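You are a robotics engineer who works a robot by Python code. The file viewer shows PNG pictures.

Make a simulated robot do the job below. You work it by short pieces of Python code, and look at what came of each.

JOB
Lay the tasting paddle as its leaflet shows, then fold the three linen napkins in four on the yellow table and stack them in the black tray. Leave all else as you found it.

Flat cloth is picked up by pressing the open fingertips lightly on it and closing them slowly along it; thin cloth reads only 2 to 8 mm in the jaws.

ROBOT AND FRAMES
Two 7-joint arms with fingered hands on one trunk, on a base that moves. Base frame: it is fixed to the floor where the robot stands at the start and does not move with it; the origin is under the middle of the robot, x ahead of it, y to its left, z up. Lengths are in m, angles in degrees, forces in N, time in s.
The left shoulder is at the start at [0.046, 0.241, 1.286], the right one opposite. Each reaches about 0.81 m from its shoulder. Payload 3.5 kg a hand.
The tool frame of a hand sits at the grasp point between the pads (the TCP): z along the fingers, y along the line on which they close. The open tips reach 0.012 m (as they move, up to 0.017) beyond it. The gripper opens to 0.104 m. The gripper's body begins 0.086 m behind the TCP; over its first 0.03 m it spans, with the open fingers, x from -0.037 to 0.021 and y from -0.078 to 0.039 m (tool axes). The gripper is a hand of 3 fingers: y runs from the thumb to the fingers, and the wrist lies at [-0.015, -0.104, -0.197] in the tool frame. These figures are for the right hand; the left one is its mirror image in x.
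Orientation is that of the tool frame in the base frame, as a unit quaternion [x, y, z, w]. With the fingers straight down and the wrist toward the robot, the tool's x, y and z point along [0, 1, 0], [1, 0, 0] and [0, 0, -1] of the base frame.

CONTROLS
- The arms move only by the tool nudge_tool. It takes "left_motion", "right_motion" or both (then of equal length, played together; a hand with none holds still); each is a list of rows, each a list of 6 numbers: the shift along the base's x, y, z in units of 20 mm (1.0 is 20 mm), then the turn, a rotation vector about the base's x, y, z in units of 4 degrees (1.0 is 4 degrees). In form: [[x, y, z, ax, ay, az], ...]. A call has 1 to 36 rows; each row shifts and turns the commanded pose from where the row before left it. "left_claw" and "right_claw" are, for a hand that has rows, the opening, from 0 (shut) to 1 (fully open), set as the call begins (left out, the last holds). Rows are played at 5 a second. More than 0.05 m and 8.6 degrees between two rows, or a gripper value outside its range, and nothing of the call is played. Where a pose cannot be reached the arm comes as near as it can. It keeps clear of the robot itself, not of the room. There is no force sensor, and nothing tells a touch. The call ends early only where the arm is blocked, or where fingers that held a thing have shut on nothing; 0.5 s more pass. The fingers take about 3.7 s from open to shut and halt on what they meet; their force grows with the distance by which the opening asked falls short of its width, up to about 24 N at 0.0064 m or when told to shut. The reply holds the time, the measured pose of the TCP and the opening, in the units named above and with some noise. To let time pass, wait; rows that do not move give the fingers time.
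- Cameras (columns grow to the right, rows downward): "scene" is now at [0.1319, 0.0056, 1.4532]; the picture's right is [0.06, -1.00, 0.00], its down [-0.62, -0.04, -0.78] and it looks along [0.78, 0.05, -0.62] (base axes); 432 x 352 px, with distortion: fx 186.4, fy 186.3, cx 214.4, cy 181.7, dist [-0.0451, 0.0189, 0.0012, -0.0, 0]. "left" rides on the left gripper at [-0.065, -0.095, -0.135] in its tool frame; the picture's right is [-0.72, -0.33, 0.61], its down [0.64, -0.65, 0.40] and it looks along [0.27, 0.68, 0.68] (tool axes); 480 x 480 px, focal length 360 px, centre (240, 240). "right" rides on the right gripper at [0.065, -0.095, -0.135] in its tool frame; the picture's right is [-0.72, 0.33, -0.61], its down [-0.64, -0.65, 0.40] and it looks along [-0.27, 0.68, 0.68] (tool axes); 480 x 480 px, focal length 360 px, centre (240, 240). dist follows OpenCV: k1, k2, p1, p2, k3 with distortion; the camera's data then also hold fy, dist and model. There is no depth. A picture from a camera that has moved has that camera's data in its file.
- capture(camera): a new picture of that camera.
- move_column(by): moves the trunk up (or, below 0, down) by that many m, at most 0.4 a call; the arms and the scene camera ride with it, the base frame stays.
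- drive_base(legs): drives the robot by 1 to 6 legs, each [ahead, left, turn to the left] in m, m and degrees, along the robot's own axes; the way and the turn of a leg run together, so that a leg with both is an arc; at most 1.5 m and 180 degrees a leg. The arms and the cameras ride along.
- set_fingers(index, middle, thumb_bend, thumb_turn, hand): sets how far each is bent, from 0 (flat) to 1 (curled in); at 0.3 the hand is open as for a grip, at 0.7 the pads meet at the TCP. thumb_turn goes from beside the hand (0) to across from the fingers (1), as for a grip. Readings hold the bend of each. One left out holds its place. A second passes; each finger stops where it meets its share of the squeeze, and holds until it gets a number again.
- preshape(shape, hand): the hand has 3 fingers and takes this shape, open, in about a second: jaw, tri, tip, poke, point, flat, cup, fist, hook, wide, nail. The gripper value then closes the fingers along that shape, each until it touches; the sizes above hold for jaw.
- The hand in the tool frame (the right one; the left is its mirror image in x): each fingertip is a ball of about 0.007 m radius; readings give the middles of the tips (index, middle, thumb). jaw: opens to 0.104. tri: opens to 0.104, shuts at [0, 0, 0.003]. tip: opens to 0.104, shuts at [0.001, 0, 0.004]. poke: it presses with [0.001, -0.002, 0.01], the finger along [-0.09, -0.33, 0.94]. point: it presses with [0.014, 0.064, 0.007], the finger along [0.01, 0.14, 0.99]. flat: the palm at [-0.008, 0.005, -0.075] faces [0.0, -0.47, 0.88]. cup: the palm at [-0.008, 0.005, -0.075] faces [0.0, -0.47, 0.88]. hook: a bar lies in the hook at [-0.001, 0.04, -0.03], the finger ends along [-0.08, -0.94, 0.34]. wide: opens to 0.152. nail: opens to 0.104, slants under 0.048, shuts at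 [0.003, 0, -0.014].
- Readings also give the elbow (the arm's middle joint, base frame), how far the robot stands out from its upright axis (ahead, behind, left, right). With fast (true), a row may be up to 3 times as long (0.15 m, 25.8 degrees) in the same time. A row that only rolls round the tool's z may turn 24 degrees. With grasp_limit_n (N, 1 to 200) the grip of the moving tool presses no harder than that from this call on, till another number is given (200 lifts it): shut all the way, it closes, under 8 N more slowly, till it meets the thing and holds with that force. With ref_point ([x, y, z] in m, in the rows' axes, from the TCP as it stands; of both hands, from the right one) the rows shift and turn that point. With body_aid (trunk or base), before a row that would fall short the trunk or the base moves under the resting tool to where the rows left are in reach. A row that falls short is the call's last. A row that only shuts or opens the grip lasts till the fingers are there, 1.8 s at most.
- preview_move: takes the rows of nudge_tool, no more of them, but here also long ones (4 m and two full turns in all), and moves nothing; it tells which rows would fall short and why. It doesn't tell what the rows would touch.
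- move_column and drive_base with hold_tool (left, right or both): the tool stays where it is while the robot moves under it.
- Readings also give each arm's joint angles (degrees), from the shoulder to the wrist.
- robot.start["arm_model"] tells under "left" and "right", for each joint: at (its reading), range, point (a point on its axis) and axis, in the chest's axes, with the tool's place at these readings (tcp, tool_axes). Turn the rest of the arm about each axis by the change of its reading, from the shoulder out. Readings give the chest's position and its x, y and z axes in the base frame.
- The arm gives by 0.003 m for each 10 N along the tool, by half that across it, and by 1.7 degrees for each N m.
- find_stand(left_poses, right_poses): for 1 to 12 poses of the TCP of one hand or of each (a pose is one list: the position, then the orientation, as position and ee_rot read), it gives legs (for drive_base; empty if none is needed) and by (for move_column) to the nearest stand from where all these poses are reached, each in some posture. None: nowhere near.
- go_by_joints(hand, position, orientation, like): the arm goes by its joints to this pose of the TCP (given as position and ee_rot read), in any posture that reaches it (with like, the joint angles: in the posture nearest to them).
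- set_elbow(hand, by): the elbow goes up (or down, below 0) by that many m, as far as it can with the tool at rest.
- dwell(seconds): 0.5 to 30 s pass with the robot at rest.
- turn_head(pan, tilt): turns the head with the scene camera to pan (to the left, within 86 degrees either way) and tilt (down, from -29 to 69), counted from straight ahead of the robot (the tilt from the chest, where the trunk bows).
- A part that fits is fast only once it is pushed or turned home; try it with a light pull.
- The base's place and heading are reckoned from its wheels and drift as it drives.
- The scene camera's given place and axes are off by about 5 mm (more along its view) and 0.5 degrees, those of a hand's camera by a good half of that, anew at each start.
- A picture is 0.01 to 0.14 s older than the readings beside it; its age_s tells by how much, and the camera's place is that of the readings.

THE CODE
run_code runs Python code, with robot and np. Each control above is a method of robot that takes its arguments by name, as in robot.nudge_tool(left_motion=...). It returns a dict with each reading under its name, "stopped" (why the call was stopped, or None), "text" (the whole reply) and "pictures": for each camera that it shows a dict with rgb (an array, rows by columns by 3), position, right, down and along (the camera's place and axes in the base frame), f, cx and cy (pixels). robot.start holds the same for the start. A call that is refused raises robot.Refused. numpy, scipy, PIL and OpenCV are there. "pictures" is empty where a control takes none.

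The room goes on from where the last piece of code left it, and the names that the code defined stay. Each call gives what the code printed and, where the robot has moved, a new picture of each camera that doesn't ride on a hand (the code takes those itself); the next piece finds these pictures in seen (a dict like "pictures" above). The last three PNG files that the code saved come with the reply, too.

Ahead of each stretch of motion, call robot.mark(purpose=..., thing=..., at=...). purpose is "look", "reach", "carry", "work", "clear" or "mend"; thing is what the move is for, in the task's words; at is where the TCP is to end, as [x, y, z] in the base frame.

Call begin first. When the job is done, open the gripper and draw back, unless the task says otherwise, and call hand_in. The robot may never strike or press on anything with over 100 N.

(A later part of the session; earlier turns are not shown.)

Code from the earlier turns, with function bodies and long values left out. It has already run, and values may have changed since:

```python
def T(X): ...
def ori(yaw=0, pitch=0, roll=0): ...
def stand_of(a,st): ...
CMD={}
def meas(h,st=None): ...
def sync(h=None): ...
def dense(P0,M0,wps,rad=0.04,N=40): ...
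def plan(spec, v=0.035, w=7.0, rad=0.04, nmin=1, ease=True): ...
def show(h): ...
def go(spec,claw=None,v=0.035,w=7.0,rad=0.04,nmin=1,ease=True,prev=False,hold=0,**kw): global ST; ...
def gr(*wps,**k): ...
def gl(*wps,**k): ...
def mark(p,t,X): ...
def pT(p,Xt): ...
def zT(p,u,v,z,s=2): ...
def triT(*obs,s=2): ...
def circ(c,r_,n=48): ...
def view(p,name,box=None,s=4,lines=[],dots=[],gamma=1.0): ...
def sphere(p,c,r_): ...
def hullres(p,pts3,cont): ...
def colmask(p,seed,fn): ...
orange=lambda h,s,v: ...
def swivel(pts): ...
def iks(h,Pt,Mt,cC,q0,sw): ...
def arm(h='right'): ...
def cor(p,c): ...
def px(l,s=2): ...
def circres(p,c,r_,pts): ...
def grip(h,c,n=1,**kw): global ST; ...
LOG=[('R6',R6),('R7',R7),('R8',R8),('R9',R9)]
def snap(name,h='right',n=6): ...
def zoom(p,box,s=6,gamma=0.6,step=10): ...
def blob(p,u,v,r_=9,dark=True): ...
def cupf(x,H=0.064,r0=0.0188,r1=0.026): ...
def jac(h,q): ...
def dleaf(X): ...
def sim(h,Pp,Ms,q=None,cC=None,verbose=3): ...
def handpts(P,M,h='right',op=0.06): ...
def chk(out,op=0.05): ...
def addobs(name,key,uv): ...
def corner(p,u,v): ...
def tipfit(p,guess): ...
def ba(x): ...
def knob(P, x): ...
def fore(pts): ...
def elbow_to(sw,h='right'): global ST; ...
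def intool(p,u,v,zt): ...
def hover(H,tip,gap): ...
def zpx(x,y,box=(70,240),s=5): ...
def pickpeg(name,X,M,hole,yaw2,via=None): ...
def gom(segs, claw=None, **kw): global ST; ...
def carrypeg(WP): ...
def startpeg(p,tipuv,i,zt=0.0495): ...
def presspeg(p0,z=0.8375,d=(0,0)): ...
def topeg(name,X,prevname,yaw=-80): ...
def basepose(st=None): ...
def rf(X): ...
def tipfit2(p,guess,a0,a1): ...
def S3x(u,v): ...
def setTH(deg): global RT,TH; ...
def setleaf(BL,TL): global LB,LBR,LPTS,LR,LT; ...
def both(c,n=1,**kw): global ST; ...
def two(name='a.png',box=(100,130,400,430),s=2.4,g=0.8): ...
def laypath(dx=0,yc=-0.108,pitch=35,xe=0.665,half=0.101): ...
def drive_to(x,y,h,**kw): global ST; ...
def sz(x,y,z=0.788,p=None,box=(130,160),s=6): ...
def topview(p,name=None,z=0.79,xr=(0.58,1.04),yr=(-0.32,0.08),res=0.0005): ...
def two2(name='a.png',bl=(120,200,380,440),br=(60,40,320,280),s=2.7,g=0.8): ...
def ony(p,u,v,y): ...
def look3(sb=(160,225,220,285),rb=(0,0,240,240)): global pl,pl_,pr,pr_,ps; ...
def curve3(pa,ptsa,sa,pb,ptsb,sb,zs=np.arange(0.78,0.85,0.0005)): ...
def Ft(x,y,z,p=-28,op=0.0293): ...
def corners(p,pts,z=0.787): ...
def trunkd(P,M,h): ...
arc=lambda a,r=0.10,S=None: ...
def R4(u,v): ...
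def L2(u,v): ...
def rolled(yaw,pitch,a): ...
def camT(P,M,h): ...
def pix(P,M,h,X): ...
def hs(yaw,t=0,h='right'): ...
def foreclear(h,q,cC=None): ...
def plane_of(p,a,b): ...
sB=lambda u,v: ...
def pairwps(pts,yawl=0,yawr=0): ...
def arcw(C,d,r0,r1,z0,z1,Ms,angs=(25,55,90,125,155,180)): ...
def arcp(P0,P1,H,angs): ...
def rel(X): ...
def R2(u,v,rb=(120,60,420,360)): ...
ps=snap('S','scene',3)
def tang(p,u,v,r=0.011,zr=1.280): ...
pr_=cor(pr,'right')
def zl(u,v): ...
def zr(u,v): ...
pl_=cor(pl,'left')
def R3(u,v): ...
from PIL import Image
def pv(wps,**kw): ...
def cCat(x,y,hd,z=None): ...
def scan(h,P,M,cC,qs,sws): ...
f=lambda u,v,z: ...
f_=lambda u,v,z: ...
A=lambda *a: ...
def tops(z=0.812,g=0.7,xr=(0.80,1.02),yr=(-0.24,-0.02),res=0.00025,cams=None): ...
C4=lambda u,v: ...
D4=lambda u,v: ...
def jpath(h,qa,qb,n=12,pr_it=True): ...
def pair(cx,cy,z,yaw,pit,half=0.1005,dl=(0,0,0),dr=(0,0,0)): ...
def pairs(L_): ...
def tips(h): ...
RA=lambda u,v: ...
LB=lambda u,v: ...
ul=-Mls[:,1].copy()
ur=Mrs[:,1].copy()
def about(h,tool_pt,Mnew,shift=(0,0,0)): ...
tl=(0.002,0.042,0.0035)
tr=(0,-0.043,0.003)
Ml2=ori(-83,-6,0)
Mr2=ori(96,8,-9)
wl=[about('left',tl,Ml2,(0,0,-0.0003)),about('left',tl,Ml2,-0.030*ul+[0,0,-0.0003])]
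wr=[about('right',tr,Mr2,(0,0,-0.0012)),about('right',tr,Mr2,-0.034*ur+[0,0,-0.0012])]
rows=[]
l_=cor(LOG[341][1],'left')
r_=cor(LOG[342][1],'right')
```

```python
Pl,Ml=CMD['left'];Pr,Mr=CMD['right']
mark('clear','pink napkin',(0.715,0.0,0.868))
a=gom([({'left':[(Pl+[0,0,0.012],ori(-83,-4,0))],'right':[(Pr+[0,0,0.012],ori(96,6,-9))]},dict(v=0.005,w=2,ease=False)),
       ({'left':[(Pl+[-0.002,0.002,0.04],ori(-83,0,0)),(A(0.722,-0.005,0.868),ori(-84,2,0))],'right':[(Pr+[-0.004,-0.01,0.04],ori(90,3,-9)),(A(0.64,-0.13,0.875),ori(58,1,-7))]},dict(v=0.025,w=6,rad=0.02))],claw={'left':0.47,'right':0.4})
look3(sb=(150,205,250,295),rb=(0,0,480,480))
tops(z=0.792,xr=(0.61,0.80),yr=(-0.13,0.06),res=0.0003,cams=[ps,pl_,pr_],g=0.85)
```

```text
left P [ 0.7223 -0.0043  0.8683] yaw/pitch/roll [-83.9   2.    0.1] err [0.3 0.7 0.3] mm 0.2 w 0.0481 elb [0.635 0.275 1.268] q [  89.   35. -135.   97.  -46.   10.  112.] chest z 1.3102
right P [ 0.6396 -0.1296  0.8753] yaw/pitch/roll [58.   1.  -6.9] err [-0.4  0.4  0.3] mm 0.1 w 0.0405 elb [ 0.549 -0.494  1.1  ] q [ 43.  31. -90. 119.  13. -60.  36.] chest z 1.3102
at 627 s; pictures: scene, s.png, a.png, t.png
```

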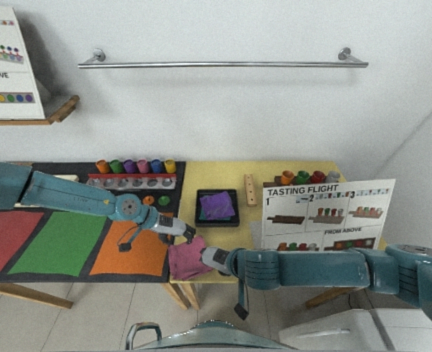

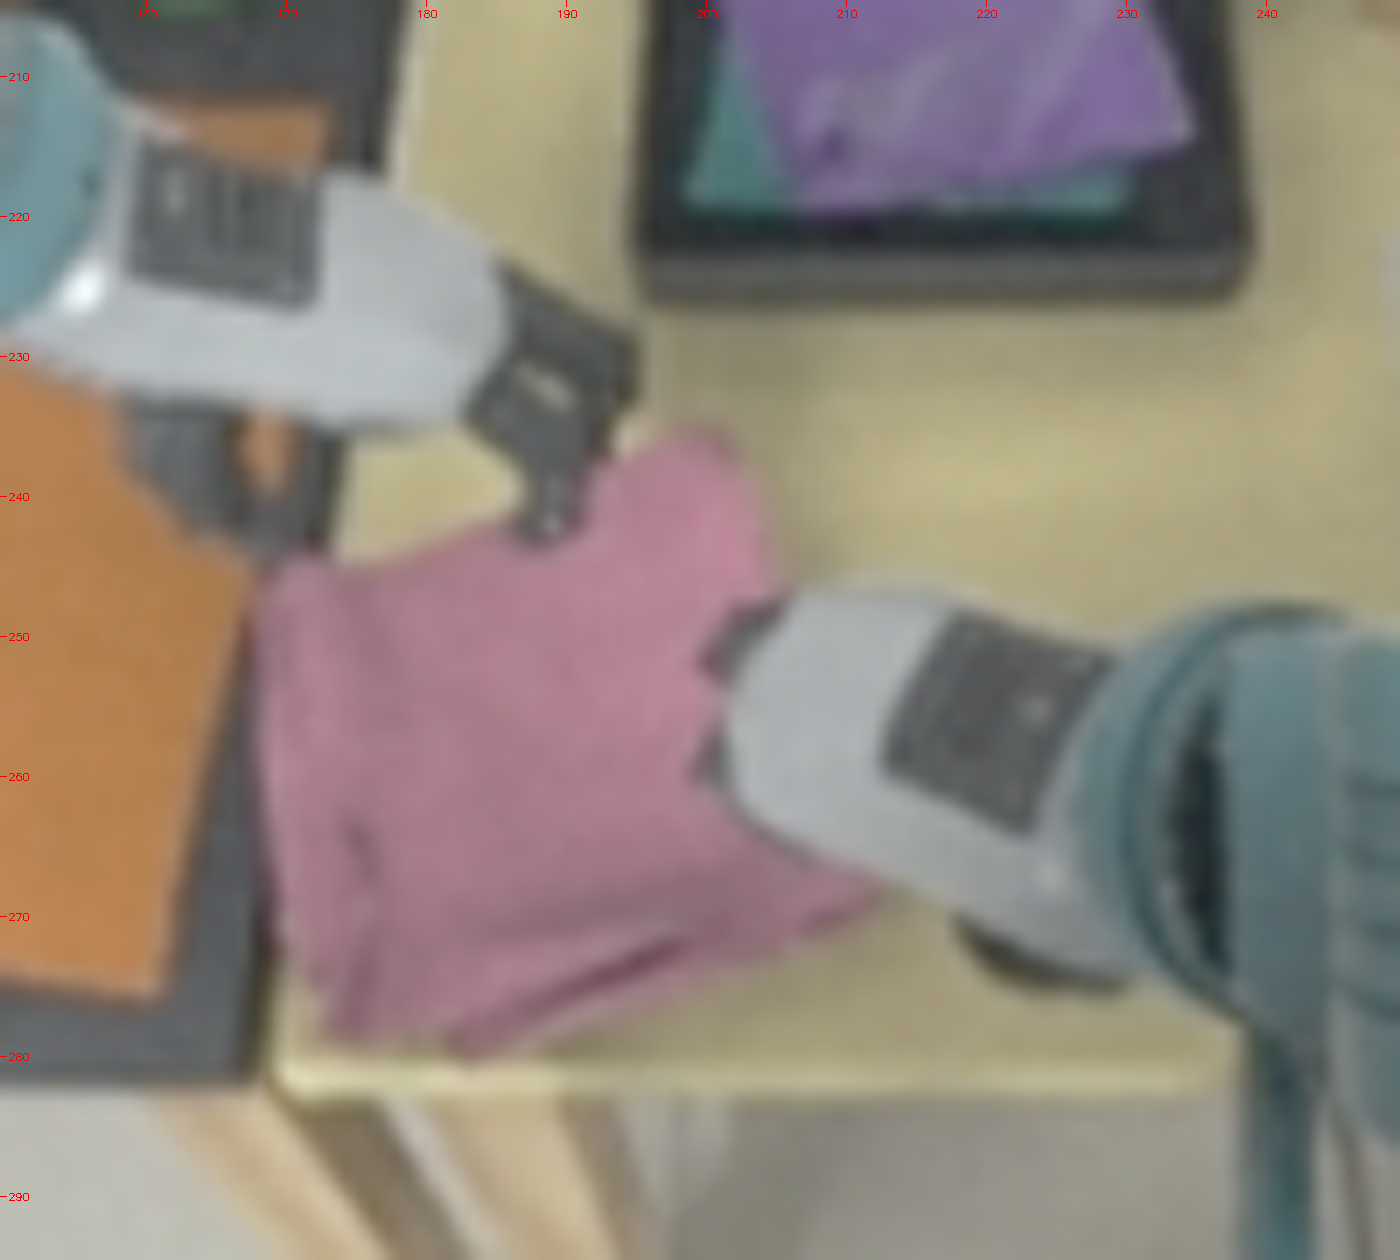

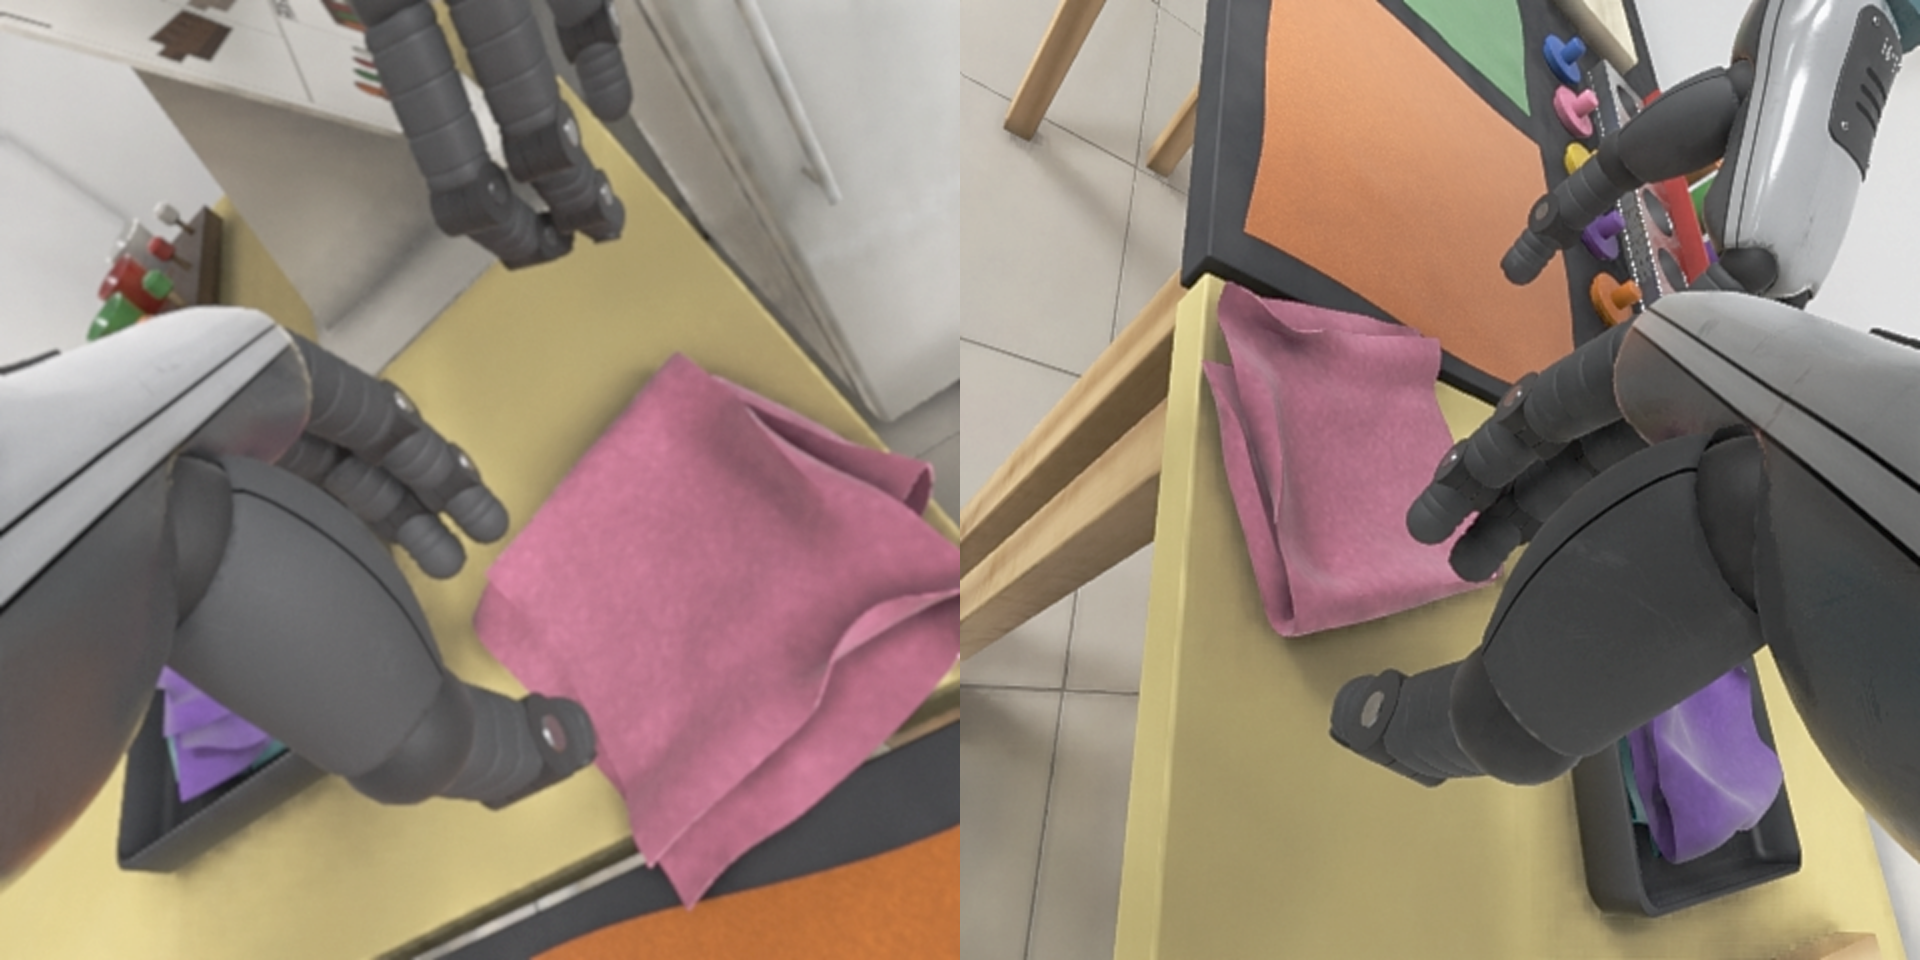

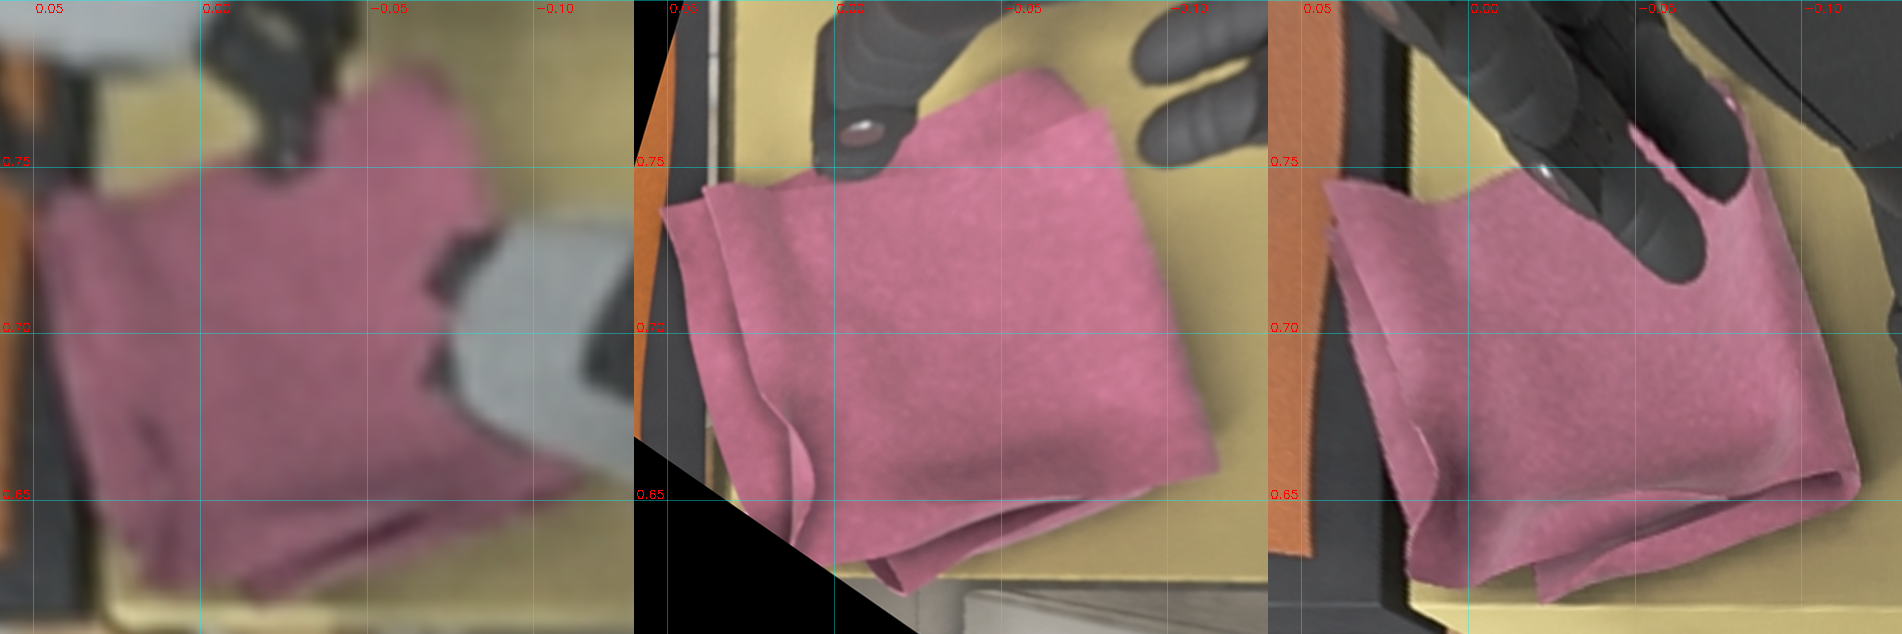

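```python
Mt_=ori(-73,12,0);th=A(0.001,-0.039,0.003);ud=Mt_[:,1].copy();ud[2]=0;ud/=np.linalg.norm(ud)
C0=A(0.694,0.0185,0.7893);Pt_=C0-Mt_@th
mark('mend','pink napkin: even out the halves',Pt_+0.024*ud)
out=go({'left':[(Pt_+[0,0,0.03],Mt_),(Pt_,Mt_),(Pt_+0.024*ud,Mt_)]},v=0.012,w=4,rad=0.015,prev=True)
sim('left',out['left'][1],out['left'][2],verbose=3)
a=go({'left':[(Pt_+[0,0,0.035],Mt_),(Pt_+[0,0,0.012],Mt_)]},v=0.012,w=4,rad=0.015,claw=0.6)
look3(sb=(150,205,250,295),rb=(60,100,300,340));print(tips('left'))
tops(z=0.788,xr=(0.61,0.80),yr=(-0.13,0.06),res=0.0003,cams=[ps,pl_,pr_],g=0.85)
```

```text
10 every row is in reach
left fingertips at the last pose, as now bent (base frame): [[0.63, 0.346, 0.803], [0.641, 0.359, 0.803], [0.585, 0.389, 0.791]]
0 [ 0.722 -0.005  0.868] [  89.   35. -135.   97.  -46.   10.  112.] err 0.000 sw -124 elb [0.64 0.27 1.27] leaf: fore 0.384 hand 0.269 cam 0.378
3 [ 0.711 -0.013  0.845] [  78.   40. -127.   97.  -46.    4.  108.] err 0.000 sw -118 elb [0.61 0.29 1.23] leaf: fore 0.398 hand 0.263 cam 0.377
6 [ 0.704 -0.018  0.815] [  63.   42. -115.   93.  -49.    3.  103.] err 0.000 sw -108 elb [0.58 0.3  1.18] leaf: fore 0.404 hand 0.260 cam 0.372
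9 [ 0.71  -0.037  0.8  ] [  61.   38. -113.   89.  -48.    3.  103.] err 0.000 sw -106 elb [0.59 0.28 1.16] leaf: fore 0.383 hand 0.243 cam 0.350
10 [ 0.711 -0.041  0.8  ] [  61.   37. -114.   88.  -48.    3.  104.] err 0.000 sw -106 elb [0.59 0.28 1.16] leaf: fore 0.379 hand 0.239 cam 0.347
left P [ 0.7047 -0.0163  0.8122] yaw/pitch/roll [-73.2  11.9   0.1] err [ 0.7  1.4 -0.1] mm 0.2 w 0.0613 elb [0.579 0.304 1.175] q [  62.   42. -114.   93.  -48.    4.  102.] chest z 1.3102
[[ 0.7101 -0.0538  0.8164]
 [ 0.7267 -0.0499  0.8157]
 [ 0.694   0.0196  0.801 ]]
at 629 s; pictures: scene, s.png, a.png, t.png
```

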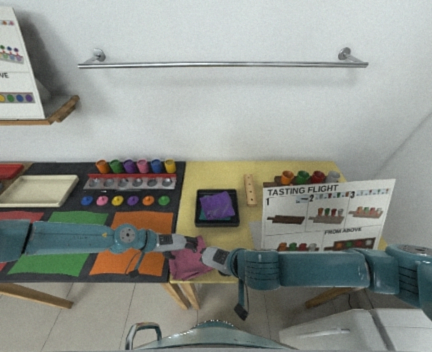

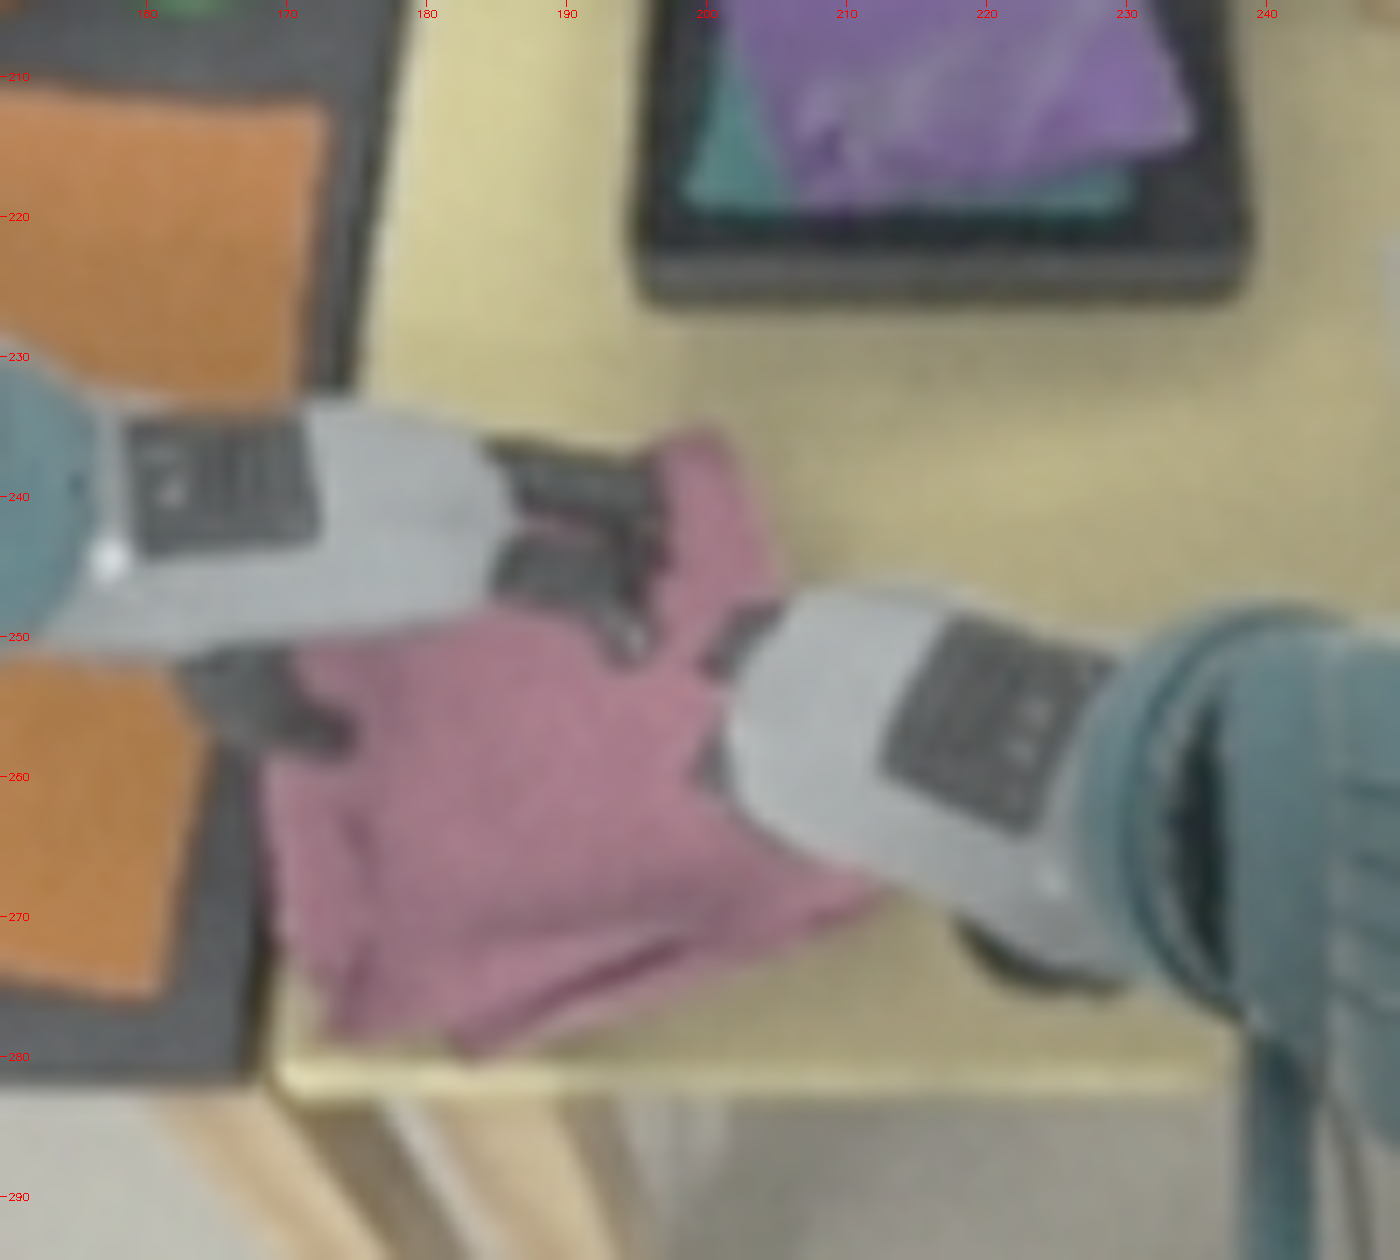

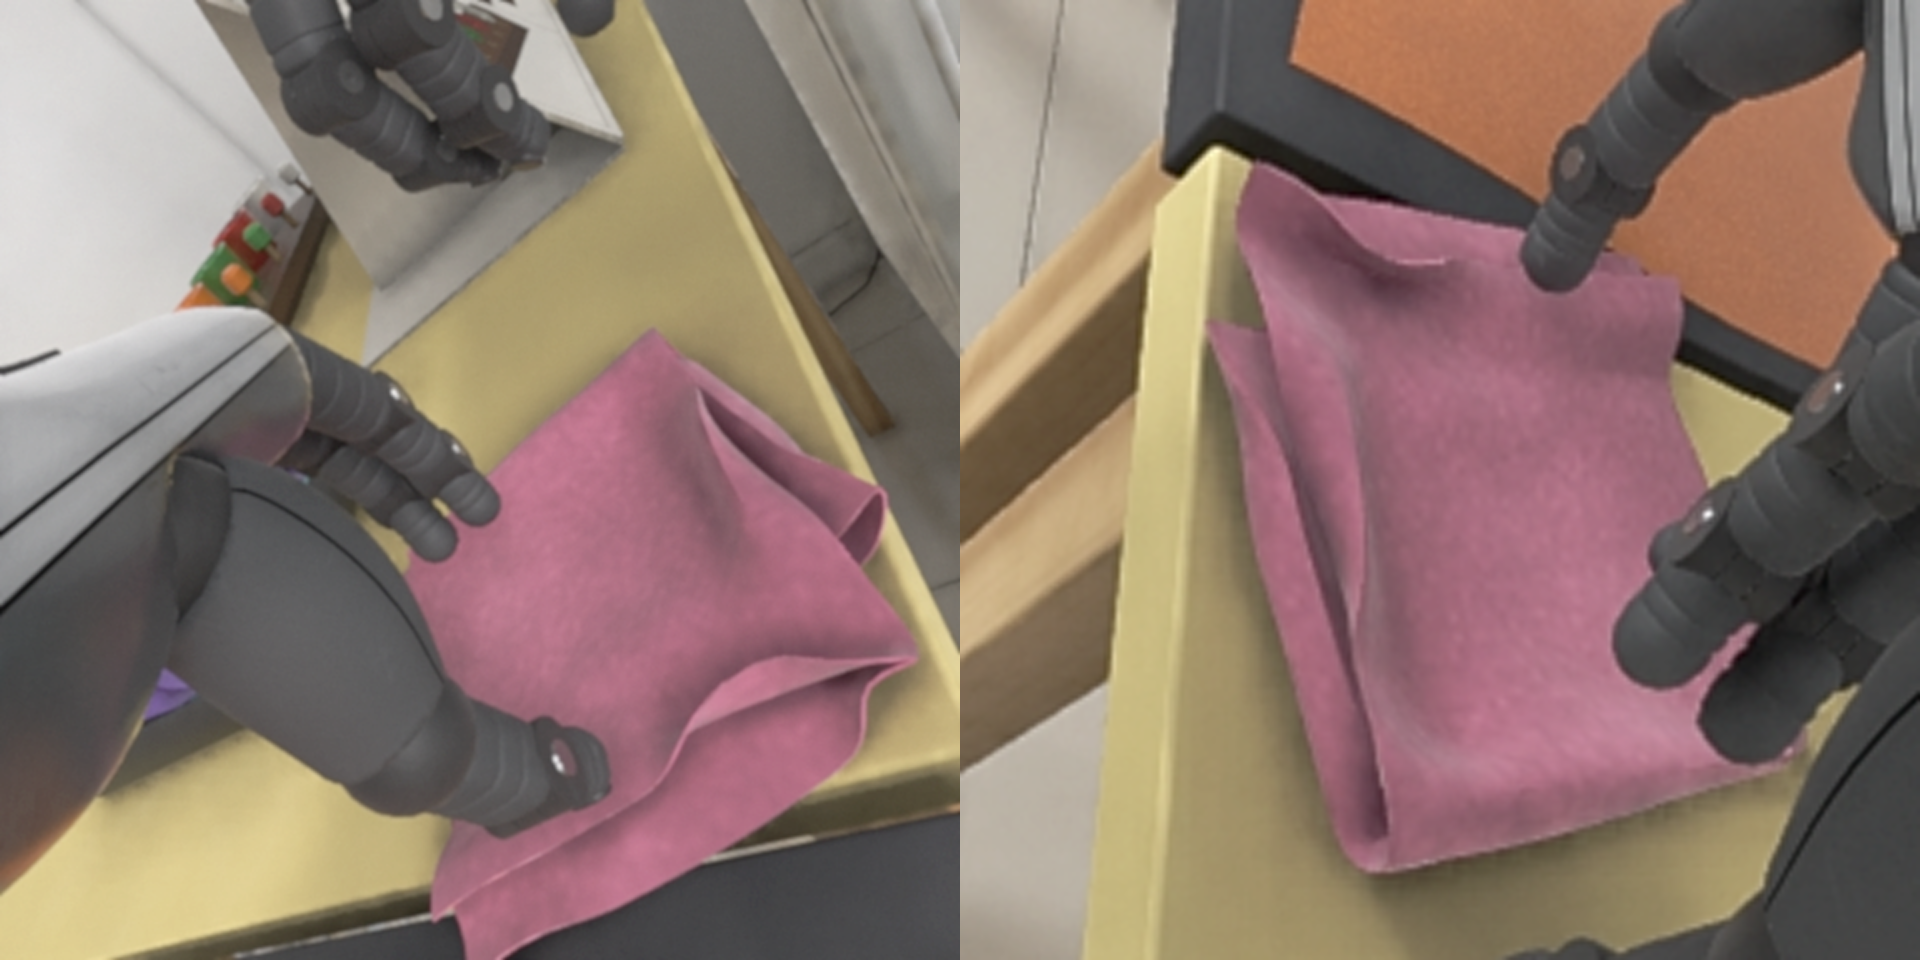

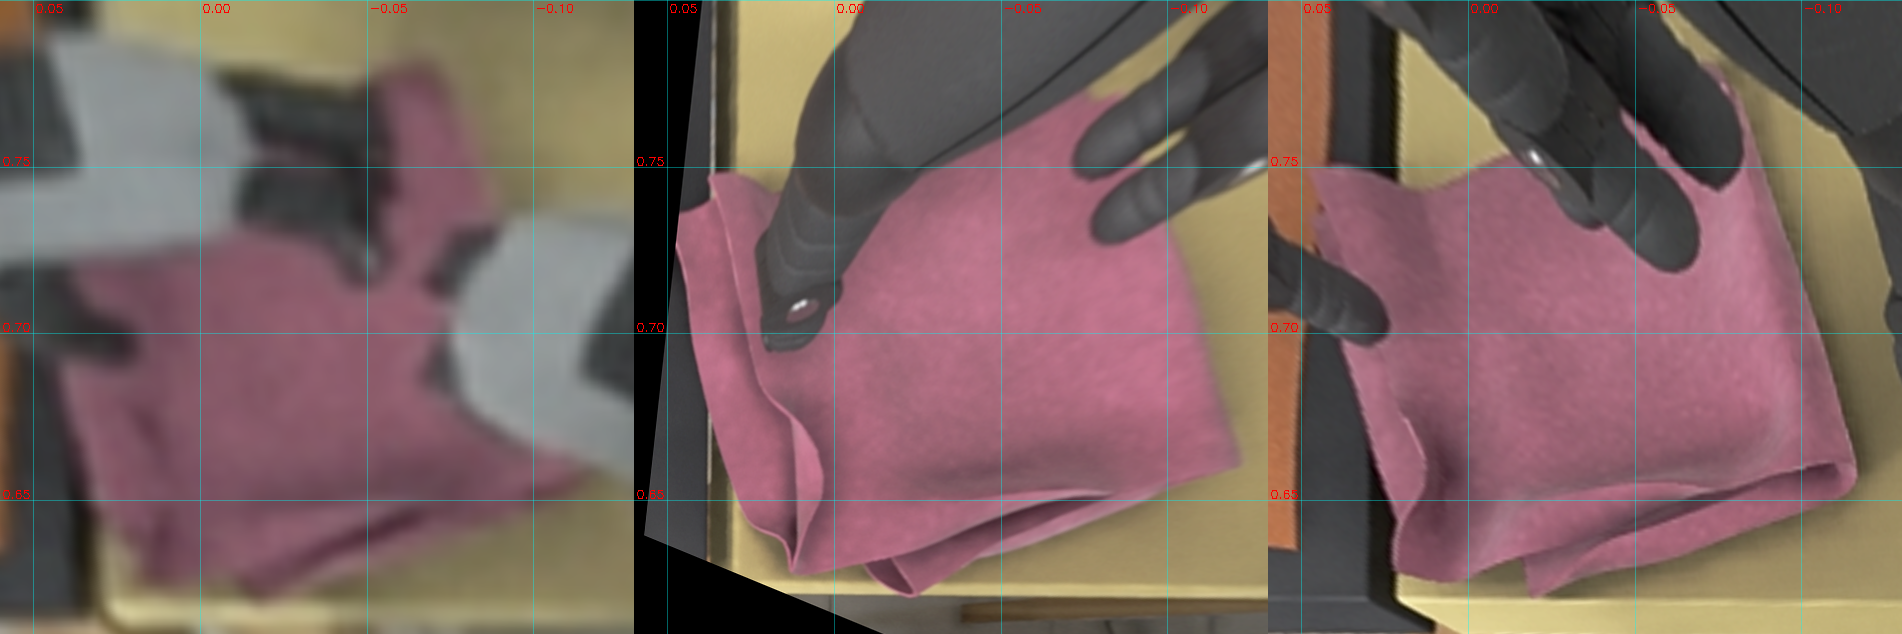

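```python
Pt_=Pt_+[0,-0.0005,0.0003]
a=go({'left':[(Pt_,Mt_)]},v=0.005)
print(tips('left'))
a=go({'left':[(Pt_+0.023*ud,Mt_)]},v=0.003,ease=False)
look3(sb=(150,205,250,295),rb=(60,100,300,340));print(tips('left'))
tops(z=0.788,xr=(0.61,0.80),yr=(-0.14,0.05),res=0.0003,cams=[ps,pl_,pr_],g=0.85)
```

```text
left P [ 0.7041 -0.0169  0.8008] yaw/pitch/roll [-73.2  11.8   0.1] err [0.1 1.3 0.2] mm 0.3 w 0.0613 elb [0.573 0.3   1.163] q [  59.   42. -111.   90.  -48.    5.  100.] chest z 1.3102
[[ 0.7095 -0.0544  0.8049]
 [ 0.726  -0.0504  0.8042]
 [ 0.6934  0.0191  0.7897]]
left P [ 0.7109 -0.0387  0.801 ] yaw/pitch/roll [-73.2  11.8   0.1] err [0.2 1.5 0.4] mm 0.3 w 0.0616 elb [0.589 0.282 1.165] q [  62.   38. -114.   89.  -47.    3.  102.] chest z 1.3102
[[ 0.7163 -0.0762  0.8051]
 [ 0.7329 -0.0723  0.8044]
 [ 0.7003 -0.0027  0.7899]]
at 632 s; pictures: scene, s.png, a.png, t.png
```

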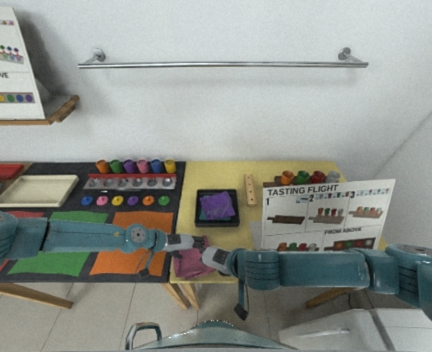

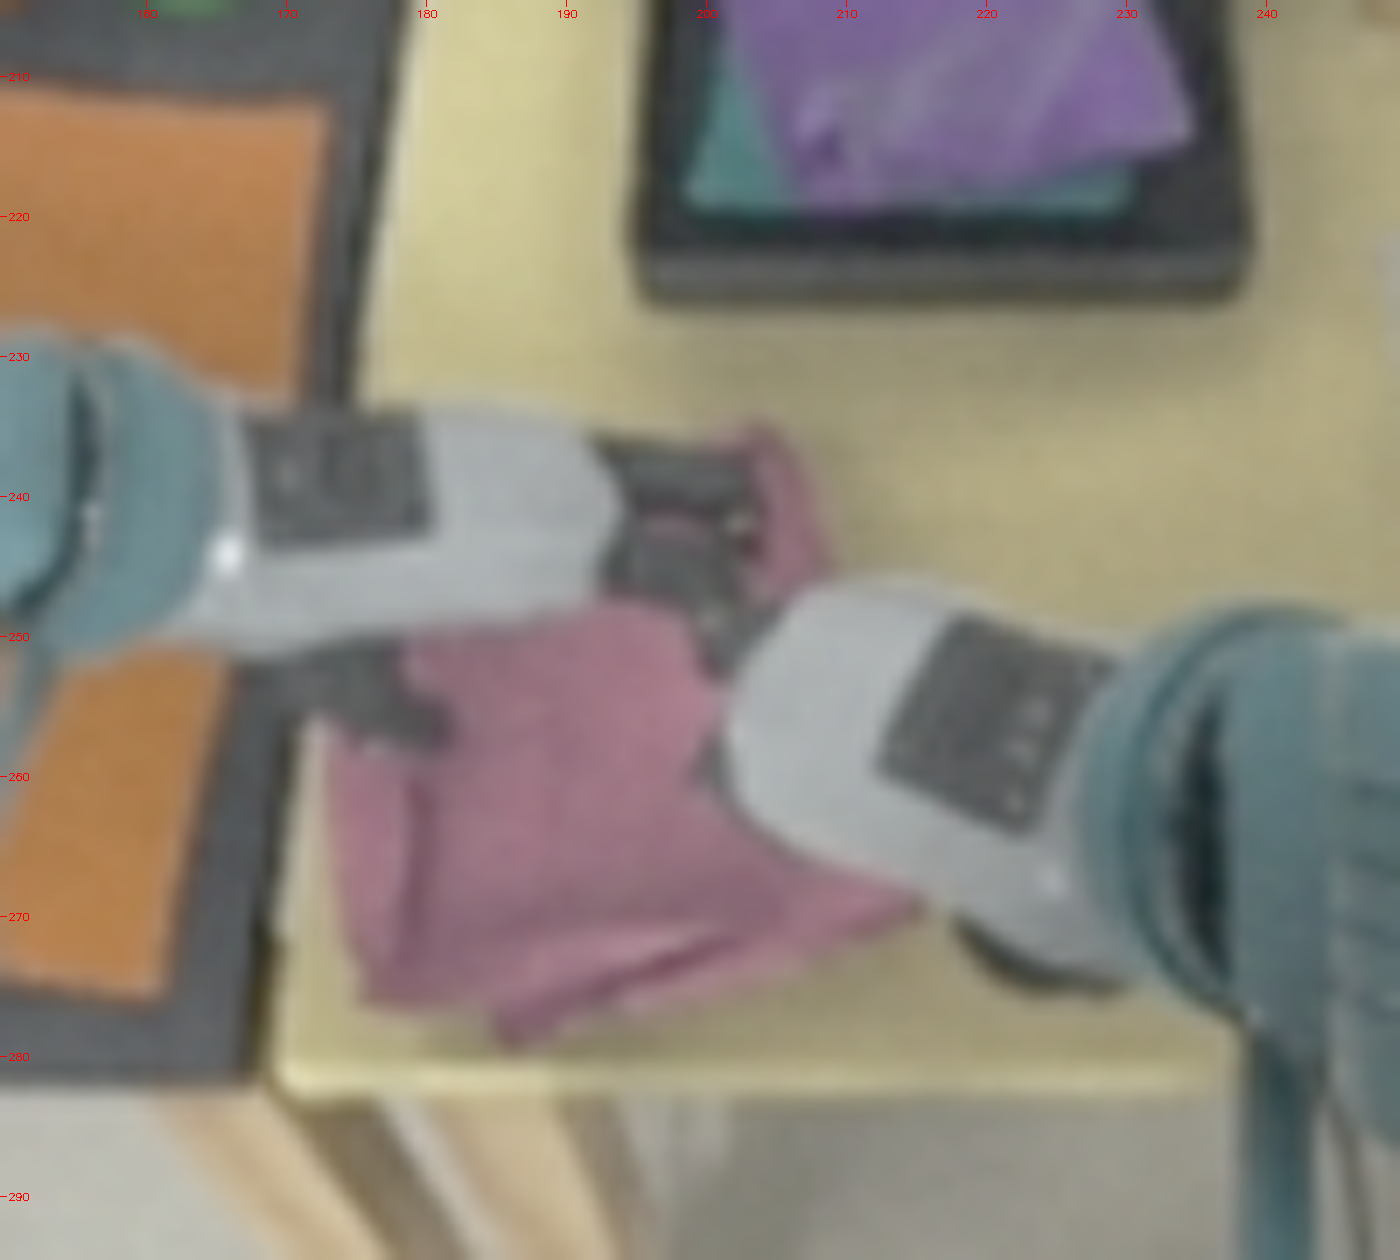

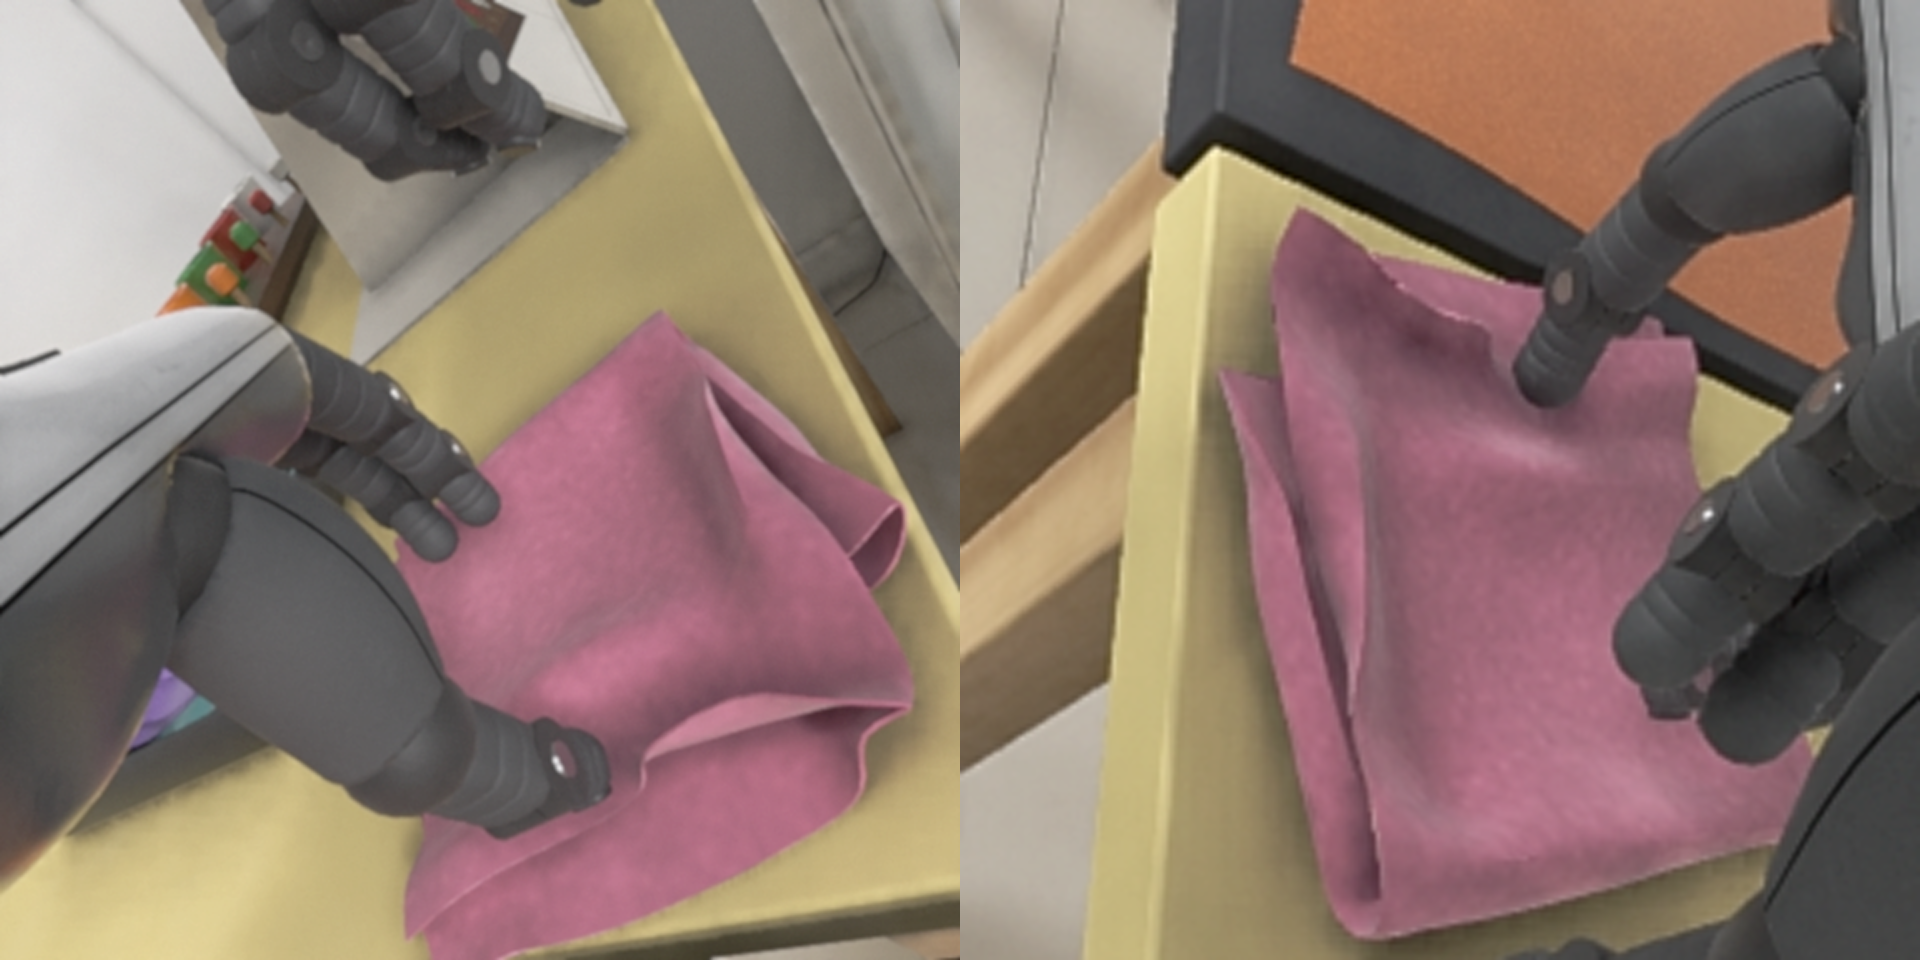

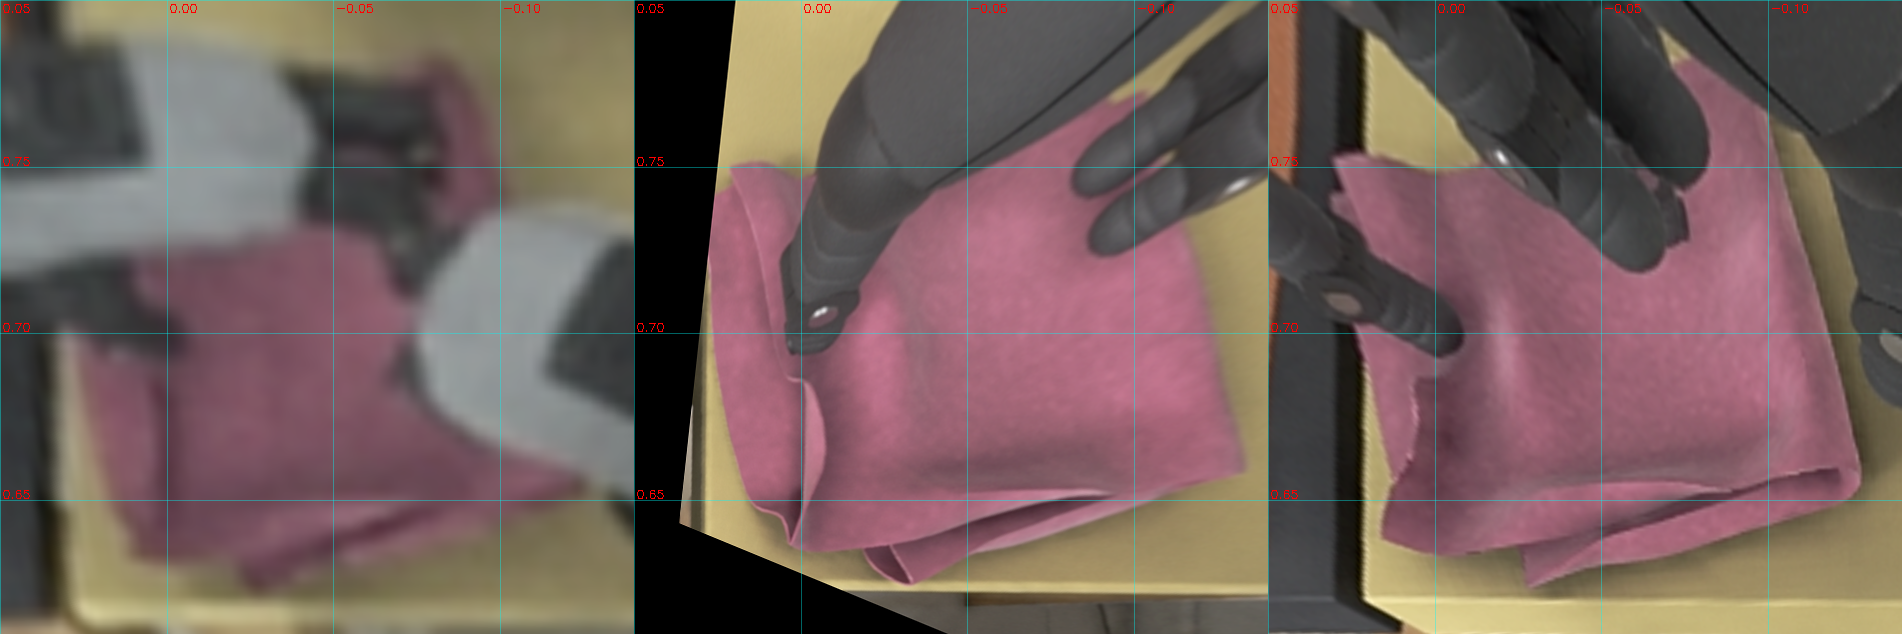

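```python
Pl,Ml=CMD['left'];Pr,Mr=CMD['right']
Msp=ori(-74,-1.5,0);us=Msp[:,1].copy();us[2]=0;us/=np.linalg.norm(us)
Psp=A(0.718,-0.110,0.7893)+(0.012-0.032)*us
mark('reach','folded pink napkin',Psp)
a=gom([({'left':[(Pl+[0,0,0.014],Ml)],'right':[(Pr+[-0.001,-0.012,0.004],ori(54,1,-7))]},dict(v=0.007,w=4,ease=False)),
       ({'left':[(A(0.712,-0.06,0.835),ori(-74,5,0)),(Psp+[0,0,0.034],Msp)],'right':[(A(0.633,-0.17,0.888),ori(45,2,-6)),(A(0.63,-0.19,0.895),ori(38,2,-5))]},dict(v=0.013,w=4,rad=0.02))],claw={'left':0.47,'right':None})
look3(sb=(150,205,250,295),rb=(40,60,280,300));print(tips('left'))
tops(z=0.792,xr=(0.61,0.80),yr=(-0.15,0.04),res=0.0003,cams=[ps,pl_,pr_],g=0.85)
```

```text
left P [ 0.7126 -0.0896  0.8239] yaw/pitch/roll [-73.8  -1.4   0.3] err [0.1 1.2 0.6] mm 0.3 w 0.0475 elb [0.675 0.155 1.262] q [  89.   10. -148.   92.  -22.  -11.  115.] chest z 1.3102
right P [ 0.6298 -0.1898  0.8948] yaw/pitch/roll [38.1  2.1 -5.1] err [-0.2  0.2 -0.2] mm 0.2 w 0.0405 elb [ 0.504 -0.534  1.098] q [ 34.  40. -84. 131.   2. -71.  51.] chest z 1.3102
[[ 0.7154 -0.1214  0.8186]
 [ 0.7317 -0.1166  0.8196]
 [ 0.7031 -0.0593  0.8216]]
at 634 s; pictures: scene, s.png, a.png, t.png
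```

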